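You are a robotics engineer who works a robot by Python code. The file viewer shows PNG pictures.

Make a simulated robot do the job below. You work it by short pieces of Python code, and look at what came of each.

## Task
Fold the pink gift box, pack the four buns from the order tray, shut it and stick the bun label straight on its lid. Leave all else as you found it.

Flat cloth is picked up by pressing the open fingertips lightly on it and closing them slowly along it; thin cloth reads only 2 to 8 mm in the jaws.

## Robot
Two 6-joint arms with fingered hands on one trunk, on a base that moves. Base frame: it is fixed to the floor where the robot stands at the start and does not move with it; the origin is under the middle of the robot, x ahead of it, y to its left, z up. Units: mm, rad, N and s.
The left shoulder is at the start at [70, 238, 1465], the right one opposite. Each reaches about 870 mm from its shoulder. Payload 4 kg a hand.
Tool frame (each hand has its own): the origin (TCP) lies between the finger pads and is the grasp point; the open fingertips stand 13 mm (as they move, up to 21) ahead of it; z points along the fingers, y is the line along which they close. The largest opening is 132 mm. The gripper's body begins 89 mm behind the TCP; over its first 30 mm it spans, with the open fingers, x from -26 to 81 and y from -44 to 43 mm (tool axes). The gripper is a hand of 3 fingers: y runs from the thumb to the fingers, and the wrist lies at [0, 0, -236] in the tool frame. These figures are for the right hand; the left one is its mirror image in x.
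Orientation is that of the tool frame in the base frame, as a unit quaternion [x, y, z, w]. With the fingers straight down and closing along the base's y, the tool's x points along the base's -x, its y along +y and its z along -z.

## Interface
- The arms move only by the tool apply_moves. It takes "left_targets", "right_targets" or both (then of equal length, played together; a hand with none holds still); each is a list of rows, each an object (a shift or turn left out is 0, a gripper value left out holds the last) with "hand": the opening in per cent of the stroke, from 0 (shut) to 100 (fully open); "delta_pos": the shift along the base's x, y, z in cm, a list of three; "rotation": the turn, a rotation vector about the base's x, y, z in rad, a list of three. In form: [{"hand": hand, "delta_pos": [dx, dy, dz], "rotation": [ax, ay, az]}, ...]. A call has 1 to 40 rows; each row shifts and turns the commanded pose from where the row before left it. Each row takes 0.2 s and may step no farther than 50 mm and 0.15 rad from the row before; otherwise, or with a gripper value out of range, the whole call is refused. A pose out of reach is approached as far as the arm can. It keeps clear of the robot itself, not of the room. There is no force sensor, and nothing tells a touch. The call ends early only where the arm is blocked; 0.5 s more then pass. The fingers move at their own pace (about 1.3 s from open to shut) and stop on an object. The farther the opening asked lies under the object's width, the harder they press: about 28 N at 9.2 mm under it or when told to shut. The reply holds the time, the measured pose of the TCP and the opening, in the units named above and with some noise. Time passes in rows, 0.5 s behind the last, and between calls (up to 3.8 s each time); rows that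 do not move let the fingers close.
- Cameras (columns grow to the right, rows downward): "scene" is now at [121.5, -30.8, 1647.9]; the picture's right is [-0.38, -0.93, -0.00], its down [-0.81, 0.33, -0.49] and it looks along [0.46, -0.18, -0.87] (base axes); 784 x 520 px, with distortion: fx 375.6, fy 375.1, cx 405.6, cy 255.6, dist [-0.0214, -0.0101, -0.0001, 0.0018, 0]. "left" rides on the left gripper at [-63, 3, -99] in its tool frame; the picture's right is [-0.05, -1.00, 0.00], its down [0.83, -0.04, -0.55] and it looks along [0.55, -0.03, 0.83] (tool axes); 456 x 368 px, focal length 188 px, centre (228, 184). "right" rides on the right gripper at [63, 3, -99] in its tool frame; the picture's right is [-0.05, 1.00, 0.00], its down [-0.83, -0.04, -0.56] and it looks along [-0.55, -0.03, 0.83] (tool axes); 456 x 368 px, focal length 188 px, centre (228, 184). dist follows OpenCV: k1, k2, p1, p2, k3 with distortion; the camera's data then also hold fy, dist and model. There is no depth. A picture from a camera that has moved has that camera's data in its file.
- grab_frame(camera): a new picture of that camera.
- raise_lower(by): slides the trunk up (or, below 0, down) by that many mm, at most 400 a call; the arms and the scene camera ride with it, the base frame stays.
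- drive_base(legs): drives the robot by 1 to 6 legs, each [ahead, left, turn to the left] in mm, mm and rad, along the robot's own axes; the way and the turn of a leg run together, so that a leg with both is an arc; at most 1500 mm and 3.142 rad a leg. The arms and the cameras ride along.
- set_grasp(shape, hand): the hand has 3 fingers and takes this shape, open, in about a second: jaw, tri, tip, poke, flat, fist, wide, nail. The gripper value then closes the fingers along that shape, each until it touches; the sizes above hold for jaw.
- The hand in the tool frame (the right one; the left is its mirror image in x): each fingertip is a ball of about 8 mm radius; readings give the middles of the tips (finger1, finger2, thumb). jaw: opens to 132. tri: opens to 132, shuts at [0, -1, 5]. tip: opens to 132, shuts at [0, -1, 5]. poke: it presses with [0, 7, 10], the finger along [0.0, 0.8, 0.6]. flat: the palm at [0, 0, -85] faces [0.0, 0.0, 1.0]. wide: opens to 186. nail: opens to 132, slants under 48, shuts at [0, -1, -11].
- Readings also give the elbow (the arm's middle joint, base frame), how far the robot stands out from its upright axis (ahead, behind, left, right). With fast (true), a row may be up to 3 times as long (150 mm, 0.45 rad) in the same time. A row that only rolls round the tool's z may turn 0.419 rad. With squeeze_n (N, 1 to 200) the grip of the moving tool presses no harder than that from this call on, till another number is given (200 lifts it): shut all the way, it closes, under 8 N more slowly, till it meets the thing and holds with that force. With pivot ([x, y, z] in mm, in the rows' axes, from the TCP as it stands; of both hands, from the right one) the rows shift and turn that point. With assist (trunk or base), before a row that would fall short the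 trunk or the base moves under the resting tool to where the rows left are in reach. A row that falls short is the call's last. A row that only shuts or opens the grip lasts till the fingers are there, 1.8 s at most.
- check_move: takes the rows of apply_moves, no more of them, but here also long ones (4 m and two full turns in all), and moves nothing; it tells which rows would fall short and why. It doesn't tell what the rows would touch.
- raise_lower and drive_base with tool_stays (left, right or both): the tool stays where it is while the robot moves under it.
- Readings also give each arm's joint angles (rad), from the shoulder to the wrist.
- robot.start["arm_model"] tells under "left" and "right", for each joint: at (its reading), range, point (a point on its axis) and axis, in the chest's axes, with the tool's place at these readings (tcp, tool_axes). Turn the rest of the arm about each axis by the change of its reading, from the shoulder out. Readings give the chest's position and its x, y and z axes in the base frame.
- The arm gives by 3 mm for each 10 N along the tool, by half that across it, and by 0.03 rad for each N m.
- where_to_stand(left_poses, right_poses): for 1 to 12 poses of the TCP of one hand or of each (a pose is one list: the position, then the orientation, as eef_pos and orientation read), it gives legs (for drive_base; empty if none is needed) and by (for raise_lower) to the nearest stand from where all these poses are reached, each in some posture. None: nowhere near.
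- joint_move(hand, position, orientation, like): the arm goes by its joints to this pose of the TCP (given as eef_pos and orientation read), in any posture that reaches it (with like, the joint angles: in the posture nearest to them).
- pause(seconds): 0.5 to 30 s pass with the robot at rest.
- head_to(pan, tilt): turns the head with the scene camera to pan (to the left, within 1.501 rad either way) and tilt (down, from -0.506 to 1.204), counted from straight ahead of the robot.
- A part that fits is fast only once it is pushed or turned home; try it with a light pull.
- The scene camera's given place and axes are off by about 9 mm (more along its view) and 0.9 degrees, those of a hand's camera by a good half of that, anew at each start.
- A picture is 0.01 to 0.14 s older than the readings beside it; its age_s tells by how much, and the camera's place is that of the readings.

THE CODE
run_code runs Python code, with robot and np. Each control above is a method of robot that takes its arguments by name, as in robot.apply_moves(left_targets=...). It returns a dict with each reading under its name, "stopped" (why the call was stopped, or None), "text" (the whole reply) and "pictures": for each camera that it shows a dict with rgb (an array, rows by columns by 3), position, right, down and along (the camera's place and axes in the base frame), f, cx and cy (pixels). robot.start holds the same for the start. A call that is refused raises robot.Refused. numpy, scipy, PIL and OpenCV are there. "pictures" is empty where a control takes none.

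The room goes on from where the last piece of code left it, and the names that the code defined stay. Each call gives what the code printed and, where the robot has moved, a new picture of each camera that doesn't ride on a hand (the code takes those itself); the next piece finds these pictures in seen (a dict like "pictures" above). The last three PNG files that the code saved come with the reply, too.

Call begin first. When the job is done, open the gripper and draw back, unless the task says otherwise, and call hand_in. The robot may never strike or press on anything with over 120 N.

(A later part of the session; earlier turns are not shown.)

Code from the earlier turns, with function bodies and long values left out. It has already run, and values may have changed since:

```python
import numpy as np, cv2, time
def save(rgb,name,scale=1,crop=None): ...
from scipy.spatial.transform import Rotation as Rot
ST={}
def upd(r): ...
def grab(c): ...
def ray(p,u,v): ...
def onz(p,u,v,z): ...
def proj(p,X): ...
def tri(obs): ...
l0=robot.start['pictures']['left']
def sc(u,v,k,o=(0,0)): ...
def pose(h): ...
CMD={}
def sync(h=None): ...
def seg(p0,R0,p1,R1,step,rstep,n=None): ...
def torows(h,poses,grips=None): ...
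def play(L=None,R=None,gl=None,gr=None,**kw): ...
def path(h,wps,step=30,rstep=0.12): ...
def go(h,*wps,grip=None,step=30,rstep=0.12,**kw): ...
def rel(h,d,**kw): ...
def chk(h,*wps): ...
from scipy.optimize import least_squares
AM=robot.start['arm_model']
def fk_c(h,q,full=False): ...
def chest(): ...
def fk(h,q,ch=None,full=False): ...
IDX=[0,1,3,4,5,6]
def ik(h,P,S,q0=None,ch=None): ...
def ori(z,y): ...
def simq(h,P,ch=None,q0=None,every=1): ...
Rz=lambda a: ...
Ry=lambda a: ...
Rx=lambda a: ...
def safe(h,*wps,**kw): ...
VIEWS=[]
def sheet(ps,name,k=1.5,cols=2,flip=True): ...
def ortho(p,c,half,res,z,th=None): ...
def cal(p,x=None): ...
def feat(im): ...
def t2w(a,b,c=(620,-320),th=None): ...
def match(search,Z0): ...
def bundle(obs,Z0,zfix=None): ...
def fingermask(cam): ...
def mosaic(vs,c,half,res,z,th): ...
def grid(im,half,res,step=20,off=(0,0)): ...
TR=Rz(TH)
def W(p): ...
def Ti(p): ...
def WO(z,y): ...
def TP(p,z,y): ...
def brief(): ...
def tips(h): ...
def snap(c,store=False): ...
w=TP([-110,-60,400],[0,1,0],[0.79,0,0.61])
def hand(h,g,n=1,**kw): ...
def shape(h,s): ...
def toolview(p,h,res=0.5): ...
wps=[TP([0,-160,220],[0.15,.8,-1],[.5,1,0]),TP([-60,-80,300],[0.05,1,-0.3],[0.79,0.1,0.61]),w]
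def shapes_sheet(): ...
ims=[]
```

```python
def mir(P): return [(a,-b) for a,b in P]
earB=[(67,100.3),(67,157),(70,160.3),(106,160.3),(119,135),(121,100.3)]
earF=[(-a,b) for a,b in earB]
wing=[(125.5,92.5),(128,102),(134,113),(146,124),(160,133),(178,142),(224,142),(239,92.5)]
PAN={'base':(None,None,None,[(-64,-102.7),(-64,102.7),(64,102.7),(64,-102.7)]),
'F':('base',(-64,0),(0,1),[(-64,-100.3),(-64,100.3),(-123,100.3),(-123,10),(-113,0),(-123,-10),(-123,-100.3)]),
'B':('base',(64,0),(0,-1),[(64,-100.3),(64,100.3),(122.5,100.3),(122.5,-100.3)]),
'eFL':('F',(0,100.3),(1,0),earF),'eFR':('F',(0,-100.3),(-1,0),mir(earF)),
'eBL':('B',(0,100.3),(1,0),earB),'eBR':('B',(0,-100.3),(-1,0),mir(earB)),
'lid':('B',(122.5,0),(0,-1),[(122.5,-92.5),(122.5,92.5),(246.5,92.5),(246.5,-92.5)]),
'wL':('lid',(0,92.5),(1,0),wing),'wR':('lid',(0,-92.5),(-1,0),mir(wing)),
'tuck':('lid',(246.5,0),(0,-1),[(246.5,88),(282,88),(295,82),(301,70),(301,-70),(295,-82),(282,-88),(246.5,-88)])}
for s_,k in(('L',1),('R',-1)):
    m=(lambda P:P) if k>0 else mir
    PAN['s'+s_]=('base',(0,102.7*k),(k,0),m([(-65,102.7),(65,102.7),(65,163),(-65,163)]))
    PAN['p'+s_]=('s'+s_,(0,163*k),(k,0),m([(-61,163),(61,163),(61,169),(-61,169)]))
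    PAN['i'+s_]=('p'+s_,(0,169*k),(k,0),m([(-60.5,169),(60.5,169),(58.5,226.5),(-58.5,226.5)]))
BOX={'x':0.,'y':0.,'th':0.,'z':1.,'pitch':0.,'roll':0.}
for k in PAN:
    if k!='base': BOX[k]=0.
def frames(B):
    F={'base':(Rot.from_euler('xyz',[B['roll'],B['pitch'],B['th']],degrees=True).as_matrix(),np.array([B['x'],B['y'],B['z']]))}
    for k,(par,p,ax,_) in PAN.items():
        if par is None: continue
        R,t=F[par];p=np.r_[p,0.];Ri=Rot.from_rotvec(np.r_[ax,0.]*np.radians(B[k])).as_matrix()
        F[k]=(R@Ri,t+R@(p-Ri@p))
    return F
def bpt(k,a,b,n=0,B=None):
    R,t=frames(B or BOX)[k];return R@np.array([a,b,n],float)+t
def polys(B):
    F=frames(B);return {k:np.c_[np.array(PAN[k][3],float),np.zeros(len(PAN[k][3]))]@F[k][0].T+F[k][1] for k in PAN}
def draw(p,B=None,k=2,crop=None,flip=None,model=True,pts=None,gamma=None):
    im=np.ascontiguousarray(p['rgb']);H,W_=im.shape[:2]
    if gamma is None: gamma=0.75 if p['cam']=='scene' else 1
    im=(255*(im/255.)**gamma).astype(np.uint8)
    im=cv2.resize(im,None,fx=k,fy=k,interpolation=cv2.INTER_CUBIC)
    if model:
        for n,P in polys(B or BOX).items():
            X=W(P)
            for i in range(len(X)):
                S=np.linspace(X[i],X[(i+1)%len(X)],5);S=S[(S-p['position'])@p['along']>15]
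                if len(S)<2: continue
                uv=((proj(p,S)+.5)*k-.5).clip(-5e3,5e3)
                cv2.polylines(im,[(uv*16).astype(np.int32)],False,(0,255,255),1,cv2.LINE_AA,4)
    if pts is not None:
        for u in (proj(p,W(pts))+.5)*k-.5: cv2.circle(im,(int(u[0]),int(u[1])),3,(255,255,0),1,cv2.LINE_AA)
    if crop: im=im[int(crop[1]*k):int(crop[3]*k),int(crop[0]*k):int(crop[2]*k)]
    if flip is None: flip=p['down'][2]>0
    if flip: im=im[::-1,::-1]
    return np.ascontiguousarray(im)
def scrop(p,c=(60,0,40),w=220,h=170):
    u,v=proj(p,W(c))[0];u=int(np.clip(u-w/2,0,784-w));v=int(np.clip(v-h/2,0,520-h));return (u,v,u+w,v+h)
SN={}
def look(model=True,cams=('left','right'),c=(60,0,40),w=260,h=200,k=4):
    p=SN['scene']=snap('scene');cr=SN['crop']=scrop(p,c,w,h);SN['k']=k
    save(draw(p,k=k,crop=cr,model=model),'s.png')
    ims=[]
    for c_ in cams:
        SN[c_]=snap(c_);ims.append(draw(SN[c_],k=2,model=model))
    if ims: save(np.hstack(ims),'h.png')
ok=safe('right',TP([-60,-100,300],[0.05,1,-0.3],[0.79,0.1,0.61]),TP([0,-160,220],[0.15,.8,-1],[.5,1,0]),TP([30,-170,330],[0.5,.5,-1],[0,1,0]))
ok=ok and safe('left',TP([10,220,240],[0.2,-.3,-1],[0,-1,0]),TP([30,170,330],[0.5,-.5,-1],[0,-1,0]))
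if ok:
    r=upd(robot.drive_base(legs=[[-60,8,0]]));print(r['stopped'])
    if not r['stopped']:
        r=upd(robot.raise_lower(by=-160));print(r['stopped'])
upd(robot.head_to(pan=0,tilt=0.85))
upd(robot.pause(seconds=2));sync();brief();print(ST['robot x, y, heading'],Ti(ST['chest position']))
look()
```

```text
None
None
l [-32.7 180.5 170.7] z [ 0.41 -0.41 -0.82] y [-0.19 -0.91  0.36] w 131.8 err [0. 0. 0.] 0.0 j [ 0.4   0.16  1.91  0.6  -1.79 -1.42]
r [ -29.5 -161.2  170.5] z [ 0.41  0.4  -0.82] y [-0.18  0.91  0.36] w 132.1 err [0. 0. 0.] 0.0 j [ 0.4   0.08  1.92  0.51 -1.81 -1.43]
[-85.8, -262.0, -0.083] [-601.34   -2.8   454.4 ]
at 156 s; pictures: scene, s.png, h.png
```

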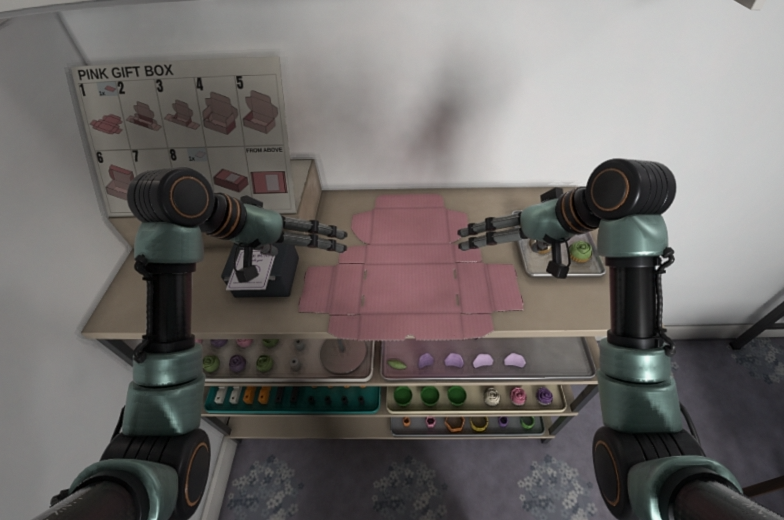

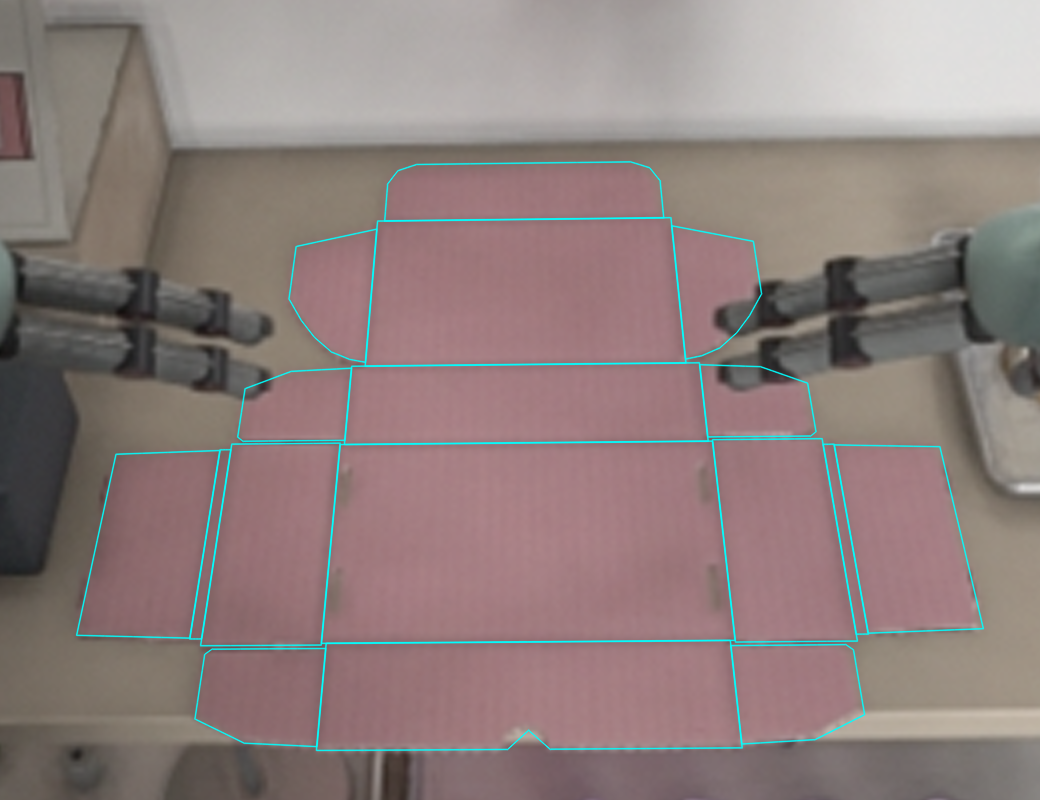

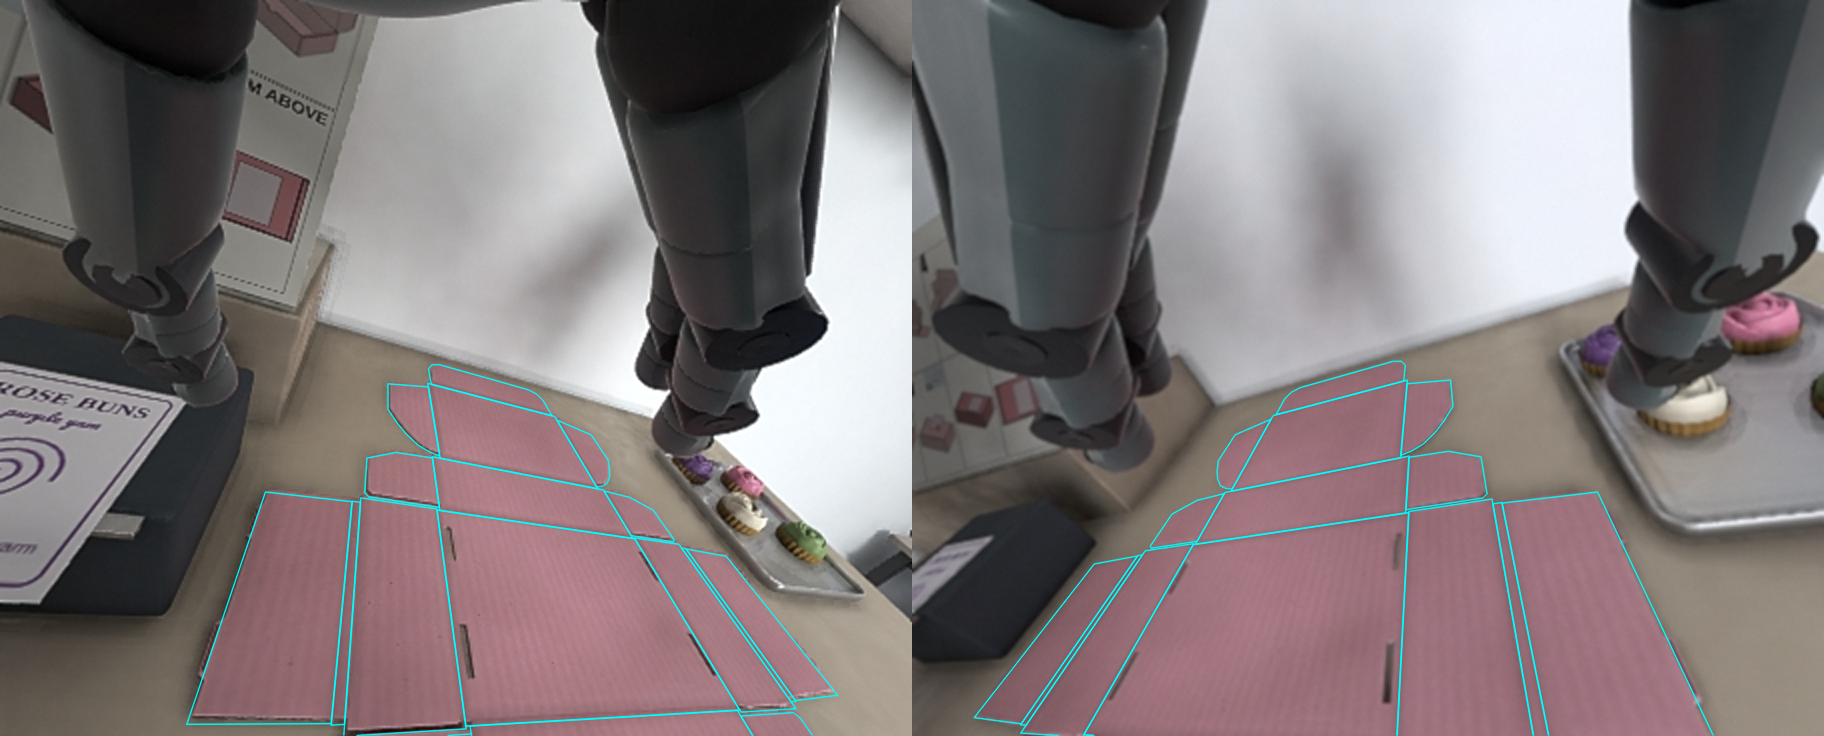

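```python
import re
t0=time.time()
def probe(h,q1,q4,q5=0.3,q6=-1.0):
    q=np.array(ST[h+'_joint angles']);qa=np.array([q1,0.3,0,q4,q5,q6,q[6]])
    Q=[q+(qa-q)*s for s in np.linspace(0,1,7)[1:]]
    q2s=np.arange(0.25,-0.401,-0.025)
    for v in q2s: x=qa.copy();x[1]=v;Q.append(x)
    p0,R0=fk(h,q);dp=CMD[h][0]-p0
    t=chk(h,*[(fk(h,x)[0]+dp,fk(h,x)[1]) for x in Q])
    m=re.search(r'\(row (\d+): ([^;]*)',t)
    if not m: return None
    i=int(m.group(1))-7
    return (round(float(q2s[i]),3) if i>=0 else 'early',m.group(2)[:25])
for q1 in(-0.4,-0.1,0.2,0.4,0.6,0.8,1.0,1.3):
    print(q1,[probe('right',q1,q4) for q4 in(0.6,1.3,1.9)],probe('left',q1,1.3))
print(time.time()-t0)
```

```text
-0.4 [(0.0, 'the arm would meet the ro'), (-0.175, 'the arm would meet the ro'), (-0.175, 'the arm would meet the ro')] (-0.2, 'the arm would meet the ro')
-0.1 [(-0.2, 'the arm would meet the ro'), (-0.2, 'the arm would meet the ro'), (-0.2, 'the arm would meet the ro')] (-0.225, 'the arm would meet the ro')
0.2 [(-0.175, 'the arm would meet the ro'), (-0.175, 'the arm would meet the ro'), (-0.175, 'the arm would meet the ro')] (-0.2, 'the arm would meet the ro')
0.4 [(-0.2, 'the arm would meet the ro'), (-0.2, 'the arm would meet the ro'), (-0.2, 'the arm would meet the ro')] (-0.25, 'the arm would meet the ro')
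0.6 [(-0.275, 'the arm would meet the ro'), (-0.275, 'the arm would meet the ro'), (-0.275, 'the arm would meet the ro')] (-0.3, 'the arm would meet the ro')
0.8 [(-0.325, 'the arm would meet the ro'), (-0.325, 'the arm would meet the ro'), (-0.325, 'the arm would meet the ro')] (-0.375, 'the arm would meet the ro')
1.0 [(-0.375, 'the arm would meet the ro'), (-0.375, 'the arm would meet the ro'), (-0.375, 'the arm would meet the ro')] None
1.3 [None, None, None] None
11.425893783569336
at 156 s; pictures: scene
```

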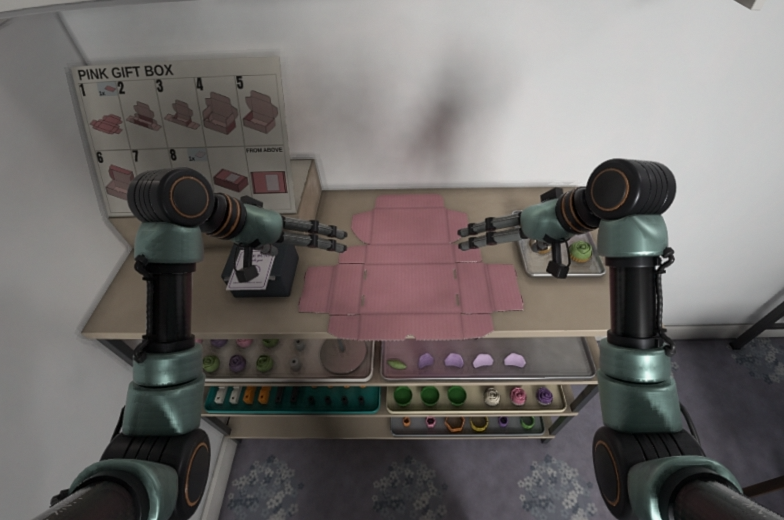

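```python
def rodr(a,t):
    K=np.array([[0,-a[2],a[1]],[a[2],0,-a[0]],[-a[1],a[0],0]]);return np.eye(3)+np.sin(t)*K+(1-np.cos(t))*K@K
AX={h:[np.array(a)/max(np.linalg.norm(a),1e-9) for a in AM[h]['axis']] for h in AM}
def fkJ(h,q):
    m=AM[h];R=np.eye(3);t=np.zeros(3);ax=[];pt=[]
    for i in IDX:
        p=np.array(m['point'][i]);ax.append(R@AX[h][i]);pt.append(R@p+t)
        Ri=rodr(AX[h][i],q[i]-m['at'][i]);t=t+R@(p-Ri@p);R=R@Ri
    P=R@np.array(m['tcp'])+t;ax=np.array(ax);pt=np.array(pt)
    return P,R@np.array(m['tool_axes']).T,np.r_[np.cross(ax,P-pt).T,200*ax.T],pt
def ik2(h,P,S,q0,ch=None):
    c,C=ch or chest();P=C.inv().apply(P-c);S=(C.inv()*S).as_matrix();q=np.array(q0,float)
    for it in range(40):
        p,R,J,pt=fkJ(h,q);e=np.r_[P-p,200*cv2.Rodrigues(S@R.T)[0].ravel()]
        n=np.linalg.norm(e)
        if n<.2: break
        d=np.linalg.solve(J.T@J+np.eye(6)*(20+min(n,100)*5),J.T@e);d*=min(1,0.4/abs(d).max());q[IDX]+=d;q[3]=max(q[3],0.25)
    return q,n,C.apply(pt)+c
def margin(h,q):
    rg=np.array(AM[h]['range']);m=np.minimum(q-rg[:,0],rg[:,1]-q);m[2]=9
    m[1]=min(m[1],q[1]-np.interp(q[0],[-0.4,-0.1,0.2,0.4,0.6,0.8,1.0,1.3],[-0.15,-0.17,-0.15,-0.175,-0.25,-0.30,-0.35,-0.39])+(0.025 if h=='left' else 0))
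    m[3]=min(m[3],q[3]-0.35)
    return m
FJ={'jaw':([0,10,25,45,70,100],[[37,-39,21,-8,3,4,-36,-38,-13,-13,0,1],[46,-41,32,-8,14,5,-45,-40,-24,-12,-14,4],[51,-43,42,-9,25,5,-51,-42,-34,-12,-25,4],[59,-47,53,-12,38,5,-56,-46,-43,-13,-38,4],[62,-49,63,-14,53.5,5,-59,-48,-57,-14,-55,4.5],[61,-48,73,-15,74,5,-57,-46,-69,-14,-75,4]]),
'nail':([0,15,30,45,60,100],[[47,-42,24,-15,1,-13.7,-47,-40,-22,-13,-2.6,-15],[58,-46,41,-17,18,-11.6,-56,-47,-36,-16,-19,-12],[65,-51,50,-19,28,-11,-60,-48,-48,-16,-29,-12],[66,-51,56,-17,37,-4,-65,-50,-51,-16,-38,-4],[63,-49,61,-14,47,5,-59,-48,-53,-15,-48,4.5],[61,-48,73,-15,74,5,-57,-46,-69,-14,-75,4]]),
'flat':([0,100],[[30,-39,28,-4,24.3,16,-4,-44,13,-14,21,2]]*2)}
def hspheres(h,g,shp='jaw'):
    G,T_=FJ[shp];v=np.array([np.interp(g,G,c) for c in np.array(T_,float).T]).reshape(6,2);S=[];N=[]
    for nm,x,J in(('f1',12,[(31,-91),*v[:3]]),('f2',-12,[(31,-91),*v[:3]]),('th',0,[(-31,-87),*v[3:]])):
        for i,(n,r) in enumerate(((5,10),(4,9),(3,8.5))):
            for s in np.arange(n)/n: S.append([x,*(np.array(J[i])*(1-s)+np.array(J[i+1])*s),r]);N.append(nm+'PMD'[i])
        S.append([x,*J[3],8]);N.append(nm+'T')
    for y in(-17,0,17): S.append([0,y,-112,28]);N.append('palm')
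    for z in(-135,-155,-175,-200): S.append([0,0,z,30]);N.append('wrist')
    S.append([0,0,-236,45]);N.append('wj')
    S+=[[68,3,-103,18],[45,0,-125,10]];N+=['cam','cam']
    S=np.array(S,float)
    if h=='left': S[:,0]*=-1
    return S,N
def sdbox(X,lo,hi):
    d=np.maximum(np.array(lo)-X,X-np.array(hi));return np.linalg.norm(np.maximum(d,0),axis=1)+np.minimum(d.max(1),0)
def sdpoly(X,R,t,poly):
    Y=(X-t)@R;P=np.array(poly,float);Q=np.roll(P,-1,0);E=Q-P
    D=Y[:,None,:2]-P[None];s=np.clip((D*E).sum(2)/(E*E).sum(1),0,1);d2=np.linalg.norm(D-s[...,None]*E,axis=2).min(1)
    c=((P[:,1]>Y[:,1:2])!=(Q[:,1]>Y[:,1:2]))&(Y[:,0:1]<P[:,0]+(Y[:,1:2]-P[:,1])*E[:,0]/np.where(E[:,1]==0,1e-9,E[:,1]))
    d2[c.sum(1)%2==1]=0
    return np.hypot(d2,Y[:,2])-1
l=SN['left'];rr=SN['right'];s=SN['scene'];v0=cal(VIEWS[0]);v1=cal(VIEWS[1]);v10=cal(VIEWS[10])
def fl(u,v,k=2): return (455-((u+.5)/k-.5),367-((v+.5)/k-.5))
def triT(obs):
    X,e=tri(obs);return Ti(X).round(1),e
l00=dict(l0);l00['cam']='left';l00=cal(l00)
for a,b in [((465,305),(161,410)),((597,320),(282,425)),((553,443),(199,629)),((445,436),(42,603))]:
    print('label',triT([(l00,*sc(*a,2)),(v0,*fl(*b))]))
for a,b in [((437,222),(152,377)),((614,246),(335,375)),((656,255),(360,418)),((420,391),(57,523))]:
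    print('disp',triT([(l00,*sc(*a,2)),(v0,*fl(*b))]))
print('disp foot',Ti(onz(v0,*fl(318,568),850)))
for uv in[(518,315),(700,322),(795,560),(540,553)]: print('tray',Ti(onz(v1,*fl(*uv),862)).round())
for uv in[(560,338),(672,352),(590,417),(714,460)]: print('bun',Ti(onz(v1,*fl(*uv),885)).round())
print('stand',Ti(onz(v0,*fl(390,383),850)),Ti(onz(v0,*fl(432,238),850)))
```

```text
label (array([ 45.2, 350.3,  74.2]), [0.7, 0.7])
label (array([ 46. , 273.8,  73.9]), [1.0, 1.0])
label (array([-54.2, 271.9,  73.6]), [1.5, 1.5])
label (array([-55.6, 349.4,  74.5]), [0.1, 0.1])
disp (array([ 78.1, 375.5,  62.1]), [8.7, 8.7])
disp (array([ 89. , 266.1,  55.7]), [6.5, 6.5])
disp (array([ 75.4, 238.9,  38.6]), [4.4, 4.4])
disp (array([-22.1, 370.7,  70.1]), [0.7, 0.7])
disp foot [-20.82 252.22   0.  ]
tray [ 218. -249.   12.]
tray [ 217. -414.   12.]
tray [  23. -409.   12.]
tray [  20. -252.   12.]
bun [ 174. -277.   35.]
bun [ 164. -363.   35.]
bun [ 104. -289.   35.]
bun [  77. -365.   35.]
stand [124.98 237.43   0.  ] [323.99 233.59   0.  ]
at 156 s; pictures: none, as the robot has not moved
```

```python
OBS={'table':([-104.5,-500,-22],[325,660,0]),'wall':([322,-2000,-900],[400,900,900]),'disp':([-22,252,0],[92,372,74]),'label':([-56,272,72],[46,351,75]),
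'stand':([124,235,0],[325,660,112]),'tray':([15,-417,0],[222,-246,14]),'buns':([48,-395,0],[203,-249,56]),'shelf':([125,-600,505],[325,660,560]),'rack':([-110,-500,-800],[325,660,-120])}
GR={'left':100,'right':100}
def hworld(h,P,g,shp=None):
    S,N=hspheres(h,g,shp or ST[h+'_shape']);return Ti(P[1].apply(S[:,:3])+P[0]),S[:,3],N
def clear(h,P,g,B=None,shp=None,other=None):
    X,r,N=hworld(h,P,g,shp);out={}
    def put(k,d): i=int(np.argmin(d));out[k]=(float(d[i]),N[i])
    for k,(lo,hi) in OBS.items(): put(k,sdbox(X,lo,hi)-r)
    cr=Ry(-np.radians(59.5)).as_matrix();put('card',sdpoly(X,cr,np.array([135,0,115.]),[(0,232),(300,232),(300,660),(0,660)])-r-3)
    F=frames(B or BOX)
    for k in PAN: put(k,sdpoly(X,*F[k],PAN[k][3])-r)
    if other is not None:
        Y,r2,_=other;put('other',(np.linalg.norm(X[:,None]-Y[None],axis=2)-r2[None]).min(1)-r)
    return out
def oth(h): return 'left' if h=='right' else 'right'
def gnow(h): return ST[h+'_grip_width']/1.32
def vet(h,P,g=None,B=None,thr=6,shp=None,ch=None,q0=None,other='now',quiet=False):
    q=np.array(ST[h+'_joint angles'] if q0 is None else q0);mm=np.full(7,9.);emax=0;worst={};dq=0
    o=hworld(oth(h),CMD[oth(h)],gnow(oth(h))) if isinstance(other,str) else None
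    for i,p in enumerate(P):
        qn,e,pts=ik2(h,p[0],p[1],q,ch);dq=max(dq,abs(qn-q).max()) if i else 0;q=qn;mm=np.minimum(mm,margin(h,q));emax=max(emax,e)
        gi=gnow(h) if g is None else (g[min(i,len(g)-1)] if hasattr(g,'__len__') else g)
        oi=o if isinstance(other,str) else (other[min(i,len(other)-1)] if isinstance(other,list) else other)
        c=clear(h,p,gi,B[min(i,len(B)-1)] if isinstance(B,list) else B,shp,oi)
        A=Ti(np.linspace(pts[2],pts[4],6));c['armtable']=(min(float((sdbox(A,*OBS[k])-50).min()) for k in('table','disp','label','stand','buns','shelf')),'arm')
        for k,(d,n) in c.items():
            if d<thr and (k not in worst or d<worst[k][0]): worst[k]=(round(d,1),n,i)
    if not quiet: print(h,'n',len(P),'ikerr',round(emax,1),'margin',mm[IDX].round(2),'dq',round(dq,2),'qend',q[IDX].round(2),worst)
    return mm[IDX].min(),emax,worst,q
def digit(h,which,g,shp='jaw'):
    S,N=hspheres(h,g,shp)
    if which=='ff': return (S[N.index('f1T'),:3]+S[N.index('f2T'),:3])/2
    if which=='tcp': return np.zeros(3)
    return S[N.index(which+'T'),:3]
def at(h,which,g,p,R,shp='jaw'):
    return (W(p)-R.apply(digit(h,which,g,shp)),R)
def hpt(k,ang,r,b,off=9):
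    # ball centre under/outside the front (k=-1) or back (k=1) wall folded by ang
    t=np.radians(ang);return np.array([k*(64+r*np.cos(t)+off*np.sin(t)),b,1+r*np.sin(t)-off*np.cos(t)])
RLd=WO([0,0,-1],[0,-1,0])
PL=path('left',[(W([12,40,90]),RLd),(W([12,40,16]),RLd)])
vet('left',PL,60)
oL=hworld('left',PL[-1],60)
Rf=WO([0.45,0.68,-0.57],[0.3,0.45,0.8])
angs=np.arange(0,136,7.5)
arc=[at('right','th',25,hpt(-1,t,np.interp(t,[0,40],[52,47]),-60),Rf) for t in angs]
pre=path('right',[at('right','th',25,[-160,-100,70],Rf),at('right','th',25,[-145,-60,-14],Rf),at('right','th',25,[-117,-60,-14],Rf)])
vet('right',pre,25,other=oL)
vet('right',arc,25,B=[dict(BOX,F=t) for t in angs],other=oL,thr=12)
```

```text
left n 9 ikerr 0.1 margin [ 1.62 -0.05  0.36  2.5   0.09  1.47] dq 0.29 qend [ 0.84 -0.35  0.71 -0.23 -1.58 -1.31] {'table': (3.0, 'f1T', 8), 'base': (1.0, 'f1T', 8)}
right n 12 ikerr 0.0 margin [0.96 0.07 0.36 2.02 0.24 1.69] dq 0.11 qend [-0.09 -0.08  1.79  0.75 -1.19 -1.11] {'table': (4.5, 'thT', 11), 'F': (4.3, 'thD', 11)}
right n 19 ikerr 0.1 margin [1.06 0.07 0.64 2.12 0.69 1.9 ] dq 0.03 qend [ 0.17 -0.07  1.66  0.72 -1.28 -1.  ] {'table': (3.3, 'thT', 1), 'F': (-1.7, 'thD', 0), 'eFR': (9.0, 'thM', 0)}
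at 156 s; pictures: none, as the robot has not moved
```

```python
def err(h): return TR.inv().apply(pose(h)[0]-CMD[h][0])
def relT(h,d,**kw): return go(h,CMD[h][0]+TR.apply(np.array(d,float)),**kw)
def touch(h,d=(0,0,-1),nmax=15,thr=1.5,verbose=True):
    d=np.array(d,float);u=d/np.linalg.norm(d);hand(h,None);e0=err(h);t0=tips(h)-Ti(CMD[h][0]);
    for i in range(nmax):
        if not relT(h,d): return False
        e=-(err(h)-e0)@u;tt=-(tips(h)-Ti(CMD[h][0])-t0)@u
        if verbose: print(' ',Ti(CMD[h][0]).round(1),'e',round(e,1),'tips',tt.round(1),tips(h)[:,2].round(1))
        if max(e,np.sort(tt)[-1]-0.7)>thr: return True
    return False
RLd=WO([0,-0.015,-1],[0,-1,0])
if safe('left',(W([12,50,90]),RLd),(W([12,50,30]),RLd),grip=50):
    hand('left',50,2);brief()
    relT('left',[0,0,-8]);touch('left',nmax=10,thr=2);brief()
```

```text
NOT REACH left left hand would fall short: row 1, 2 (row 1: the arm would meet the robot's body; short by 36.0 mm and 0.14 rad; another posture of the arm reaches the last pose; with assist the robot looks for a place from which the rows are in reach)
left fingertips at the last pose, as now bent (base frame): [[515.0, -341.0, 876.0], [539.0, -343.0, 876.0], [541.0, -194.0, 875.0]]
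at 156 s; pictures: scene
```

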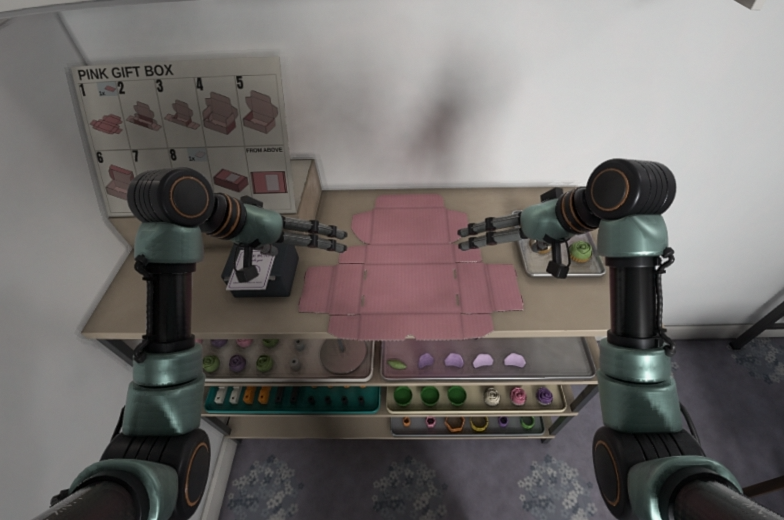

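```python
RLd=WO([0,0,-1],[0,-1,0])
if safe('left',(W([12,110,90]),RLd),(W([12,80,30]),RLd),grip=70):
    hand('left',70,2);brief()
    relT('left',[0,0,-8]);touch('left',nmax=10,thr=2);brief()
```

```text
l [11.5 79.6 27. ] z [ 0.01  0.   -1.  ] y [-0.01 -1.   -0.  ] w 90.9 err [-0.5 -0.4 -3. ] 0.01 j [ 0.76 -0.3   0.93 -0.22 -1.7  -1.4 ]
r [ -29.7 -161.1  170.5] z [ 0.41  0.41 -0.82] y [-0.19  0.91  0.36] w 132.1 err [-0.2  0.1  0. ] 0.004 j [ 0.4   0.08  1.92  0.51 -1.81 -1.43]
  [12. 80. 21.] e 0.4 tips [0.4 0.4 0.4] [14.7 14.4 17.3]
  [12. 80. 20.] e 0.9 tips [0.8 0.8 1. ] [14.1 13.8 16.9]
  [12. 80. 19.] e -0.2 tips [-0.2 -0.2 -0.2] [12.1 11.8 14.7]
  [12. 80. 18.] e 0.6 tips [0.6 0.6 0.6] [11.9 11.6 14.5]
  [12. 80. 17.] e 1.0 tips [1.2 1.2 0.8] [11.5 11.2 13.7]
  [12. 80. 16.] e 1.7 tips [2.7 1.9 1.5] [12.  10.9 13.4]
l [10.8 78.  17.2] z [ 0.01 -0.   -1.  ] y [-0.01 -1.    0.  ] w 91.9 err [-1.2 -2.   1.2] 0.01 j [ 0.76 -0.3   0.9  -0.22 -1.66 -1.4 ]
r [ -29.9 -161.   170.6] z [ 0.41  0.41 -0.82] y [-0.19  0.91  0.36] w 132.1 err [-0.4  0.2  0.1] 0.003 j [ 0.4   0.08  1.92  0.51 -1.81 -1.43]
at 164 s; pictures: scene
```

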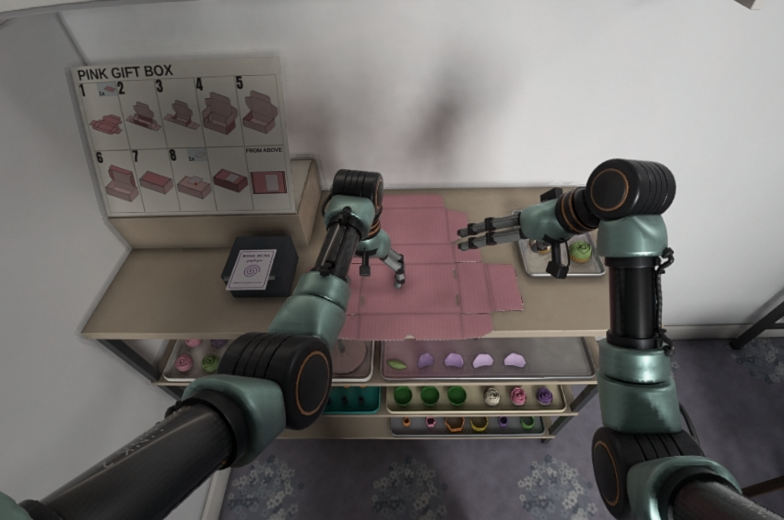

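```python
p,R=CMD['left'];go('left',(p+[0,0,-2.5],Rot.from_rotvec(TR.apply([-0.02,0,0]))*R));print(tips('left').round(1),err('left'))
ok=safe('right',at('right','th',25,[-160,-100,70],Rf),grip=25)
ok=ok and safe('right',at('right','th',25,[-145,-60,-15],Rf))
hand('right',25,2);brief();print(tips('right').round(1))
look(c=(0,0,20))
```

```text
[[ -0.5  24.9  11.1]
 [ 23.9  24.7  12.2]
 [ 10.5 133.8  12.2]] [-1.15 -0.93  3.1 ]
l [10.9 79.1 16.7] z [ 0.01 -0.01 -1.  ] y [ 0.   -1.    0.01] w 92.1 err [-1.1 -0.9  3.2] 0.014 j [ 0.76 -0.29  0.89 -0.2  -1.65 -1.39]
r [-139.6  -50.8    8.8] z [ 0.45  0.68 -0.57] y [0.32 0.48 0.82] w 31.7 err [-0.7 -0.   1. ] 0.003 j [-0.19 -0.1   1.88  0.74 -1.2  -1.13]
[[-139.9  -28.7   25.3]
 [-120.   -43.    25.6]
 [-146.5  -60.5  -15.1]]
at 168 s; pictures: scene, s.png, h.png
```

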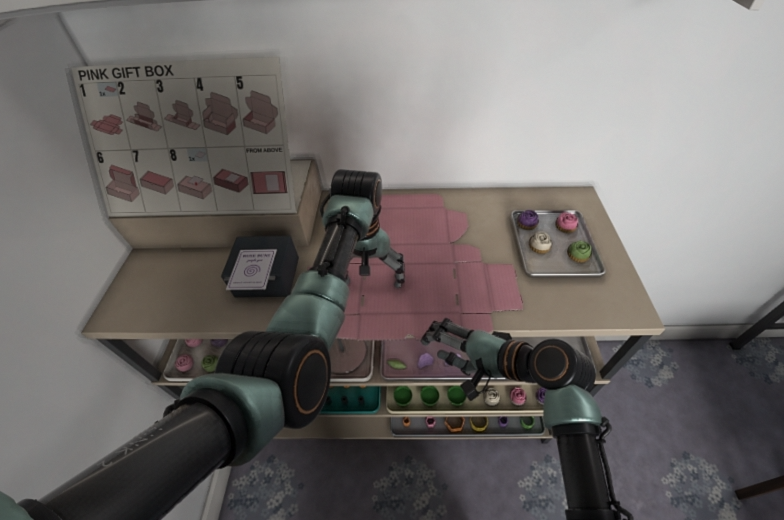

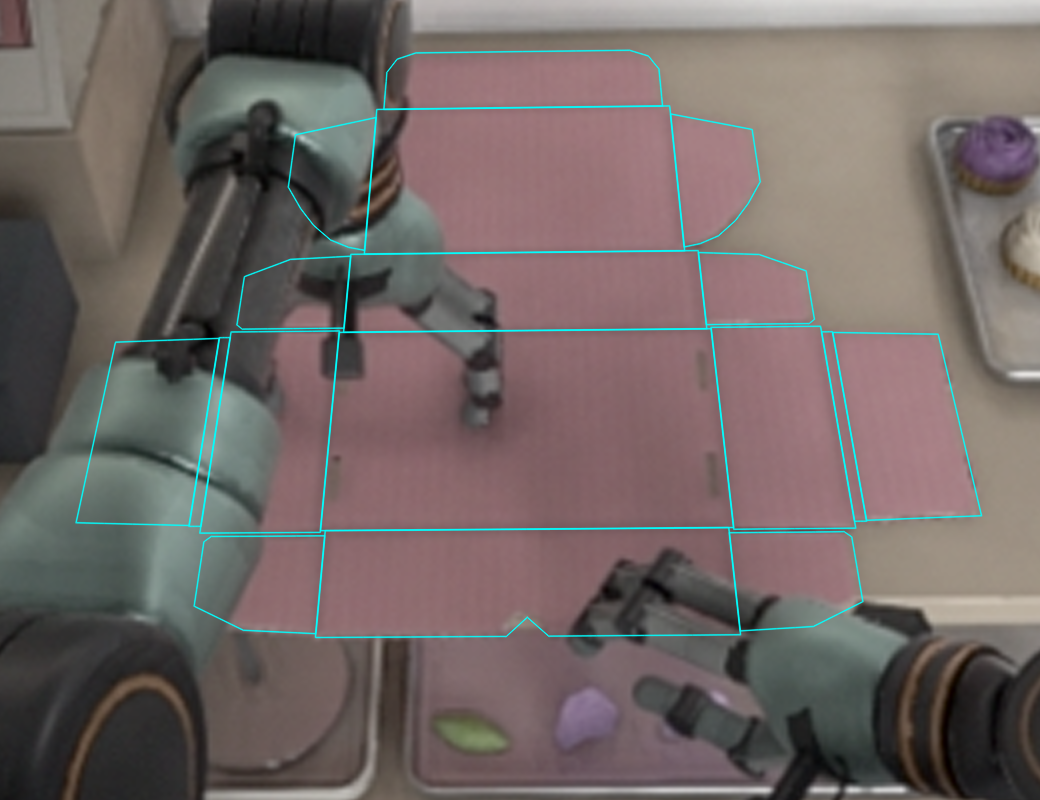

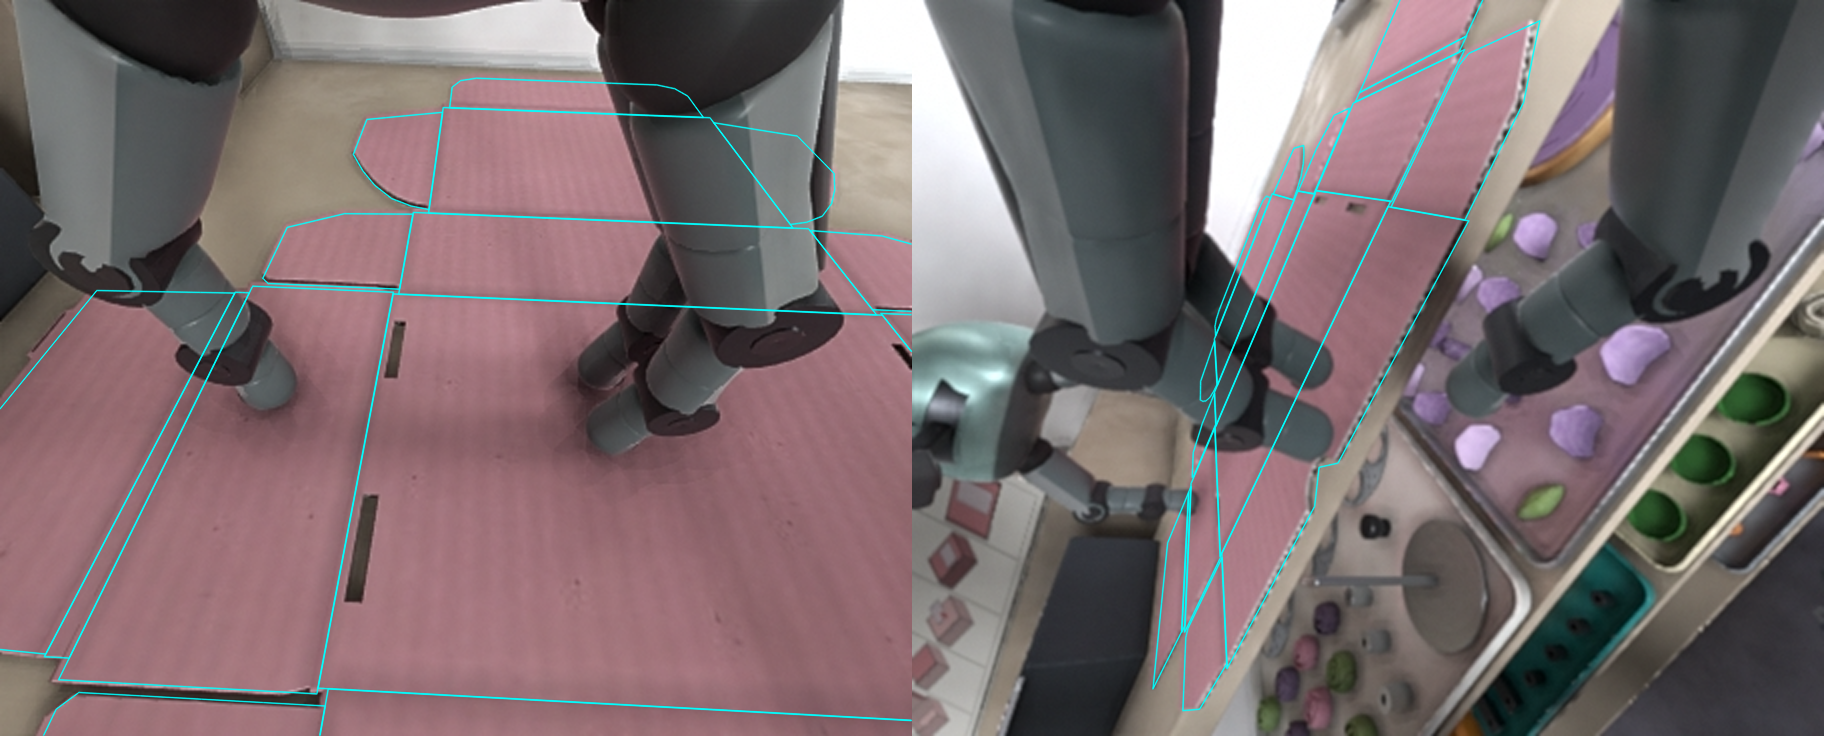

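```python
def farc(a0,a1,step=6,b=-60):
    n=max(1,int(np.ceil(abs(a1-a0)/step)))
    return [at('right','th',25,hpt(-1,t,np.interp(t,[0,12,40],[53,52,46]),b),Rf) for t in np.linspace(a0,a1,n+1)]
go('right',at('right','th',25,[-118,-60,-14],Rf),step=10)
play(R=farc(0,90));brief()
BOX['F']=90
look(c=(0,0,20),cams=('right',));a1=draw(SN['right'])
play(R=farc(90,30)); BOX['F']=60
look(c=(0,0,20),cams=('right',));save(np.hstack([a1,draw(SN['right'])]),'h.png')
```

```text
l [13.6 79.7 18.8] z [ 0.01 -0.03 -1.  ] y [ 0.01 -1.    0.03] w 92.4 err [ 1.6 -0.3  5.3] 0.015 j [ 0.76 -0.28  0.89 -0.18 -1.66 -1.39]
r [-70.2 -51.1  68.5] z [ 0.45  0.68 -0.57] y [0.32 0.48 0.82] w 32.2 err [-3.3 -0.3 -1.3] 0.004 j [ 0.05 -0.09  1.83  0.7  -1.33 -0.98]
at 175 s; pictures: scene, s.png, h.png
```

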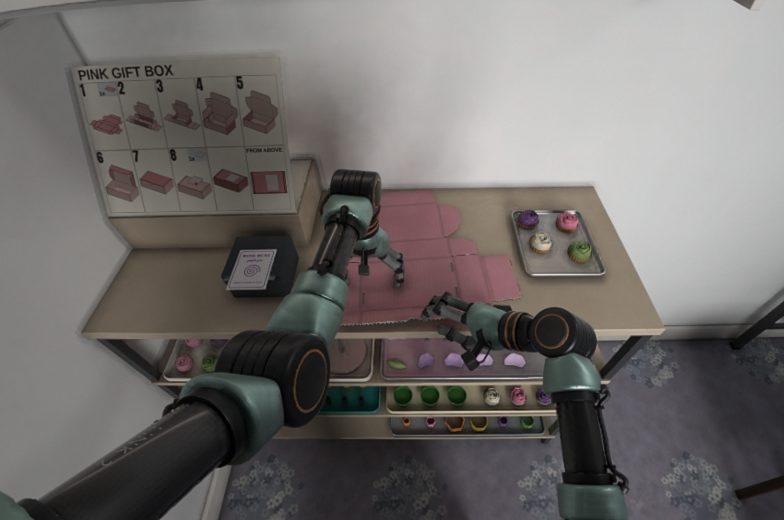

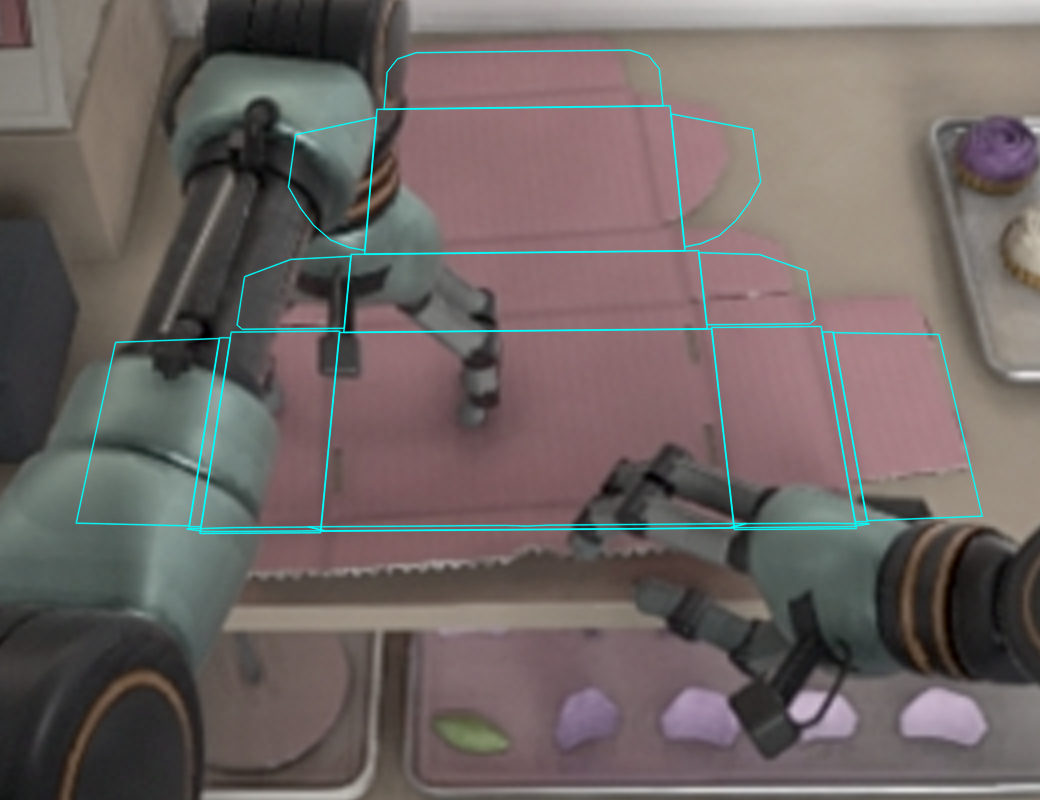

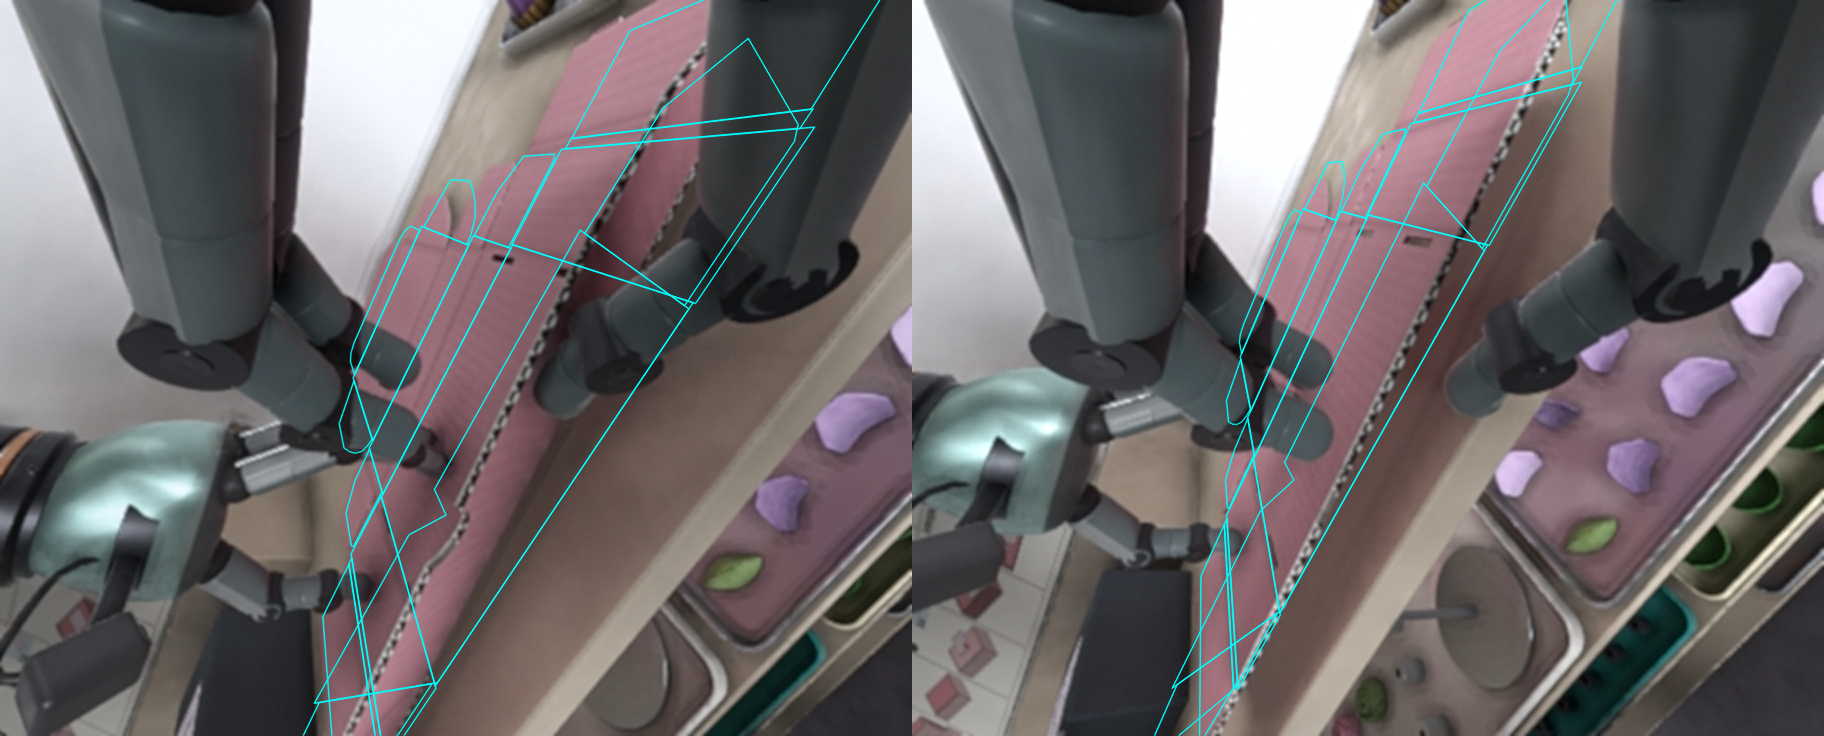

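```python
def px(cam,u,v,k=None,off=0):
    p=SN[cam]
    if cam=='scene':
        k=k or SN['k'];return ((u+.5)/k-.5+SN['crop'][0],(v+.5)/k-.5+SN['crop'][1])
    k=k or 2;u=u-off
    if u>=456*k: u-=456*k
    u,v=(u+.5)/k-.5,(v+.5)/k-.5
    return (455-u,367-v) if p['down'][2]>0 else (u,v)
def fit(clicks,pars,prior=0.02,apply=True):
    x0=np.array([BOX[k] for k in pars],float)
    def f(x):
        B=dict(BOX,**dict(zip(pars,x)));r=[]
        for cam,pan,a,b,u,v in clicks:
            r.append(proj(SN[cam],W(bpt(pan,a,b,0,B)))[0]-px(cam,u,v))
        return np.r_[np.concatenate(r),(x-x0)*prior]
    s=least_squares(f,x0);r=f(s.x)[:2*len(clicks)].reshape(-1,2)
    print({k:round(float(v),1) for k,v in zip(pars,s.x)},'res',np.linalg.norm(r,axis=1).round(1))
    if apply: BOX.update(dict(zip(pars,map(float,s.x))))
fit([('scene','base',33.5,-96.8,693,345),('scene','base',-33.5,-96.8,710,442),('scene','base',-33.5,96.8,338,470),('scene','iR',58.5,-226.5,918,299),('scene','wR',224,-142,718,112),('scene','F',-113,0,512,546)],['x','y','th','F'])
brief();print(tips('left'))
look(c=(0,0,20))
```

```text
{'x': 13.1, 'y': 5.5, 'th': 2.8, 'F': 35.5} res [1.1 1.8 2.2 0.9 1.5 3.4]
l [12.7 80.1 16.7] z [ 0.01 -0.01 -1.  ] y [ 0.   -1.    0.01] w 91.1 err [0.7 0.1 3.2] 0.012 j [ 0.76 -0.29  0.88 -0.2  -1.65 -1.39]
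r [-105.4  -50.5   40.1] z [ 0.45  0.68 -0.57] y [0.32 0.48 0.82] w 32.2 err [-1.3  0.3  0. ] 0.002 j [-0.08 -0.1   1.87  0.72 -1.27 -1.05]
[[  0.65  26.67  11.92]
 [ 24.95  26.    12.73]
 [ 12.14 134.69  12.06]]
at 175 s; pictures: s.png, h.png
```

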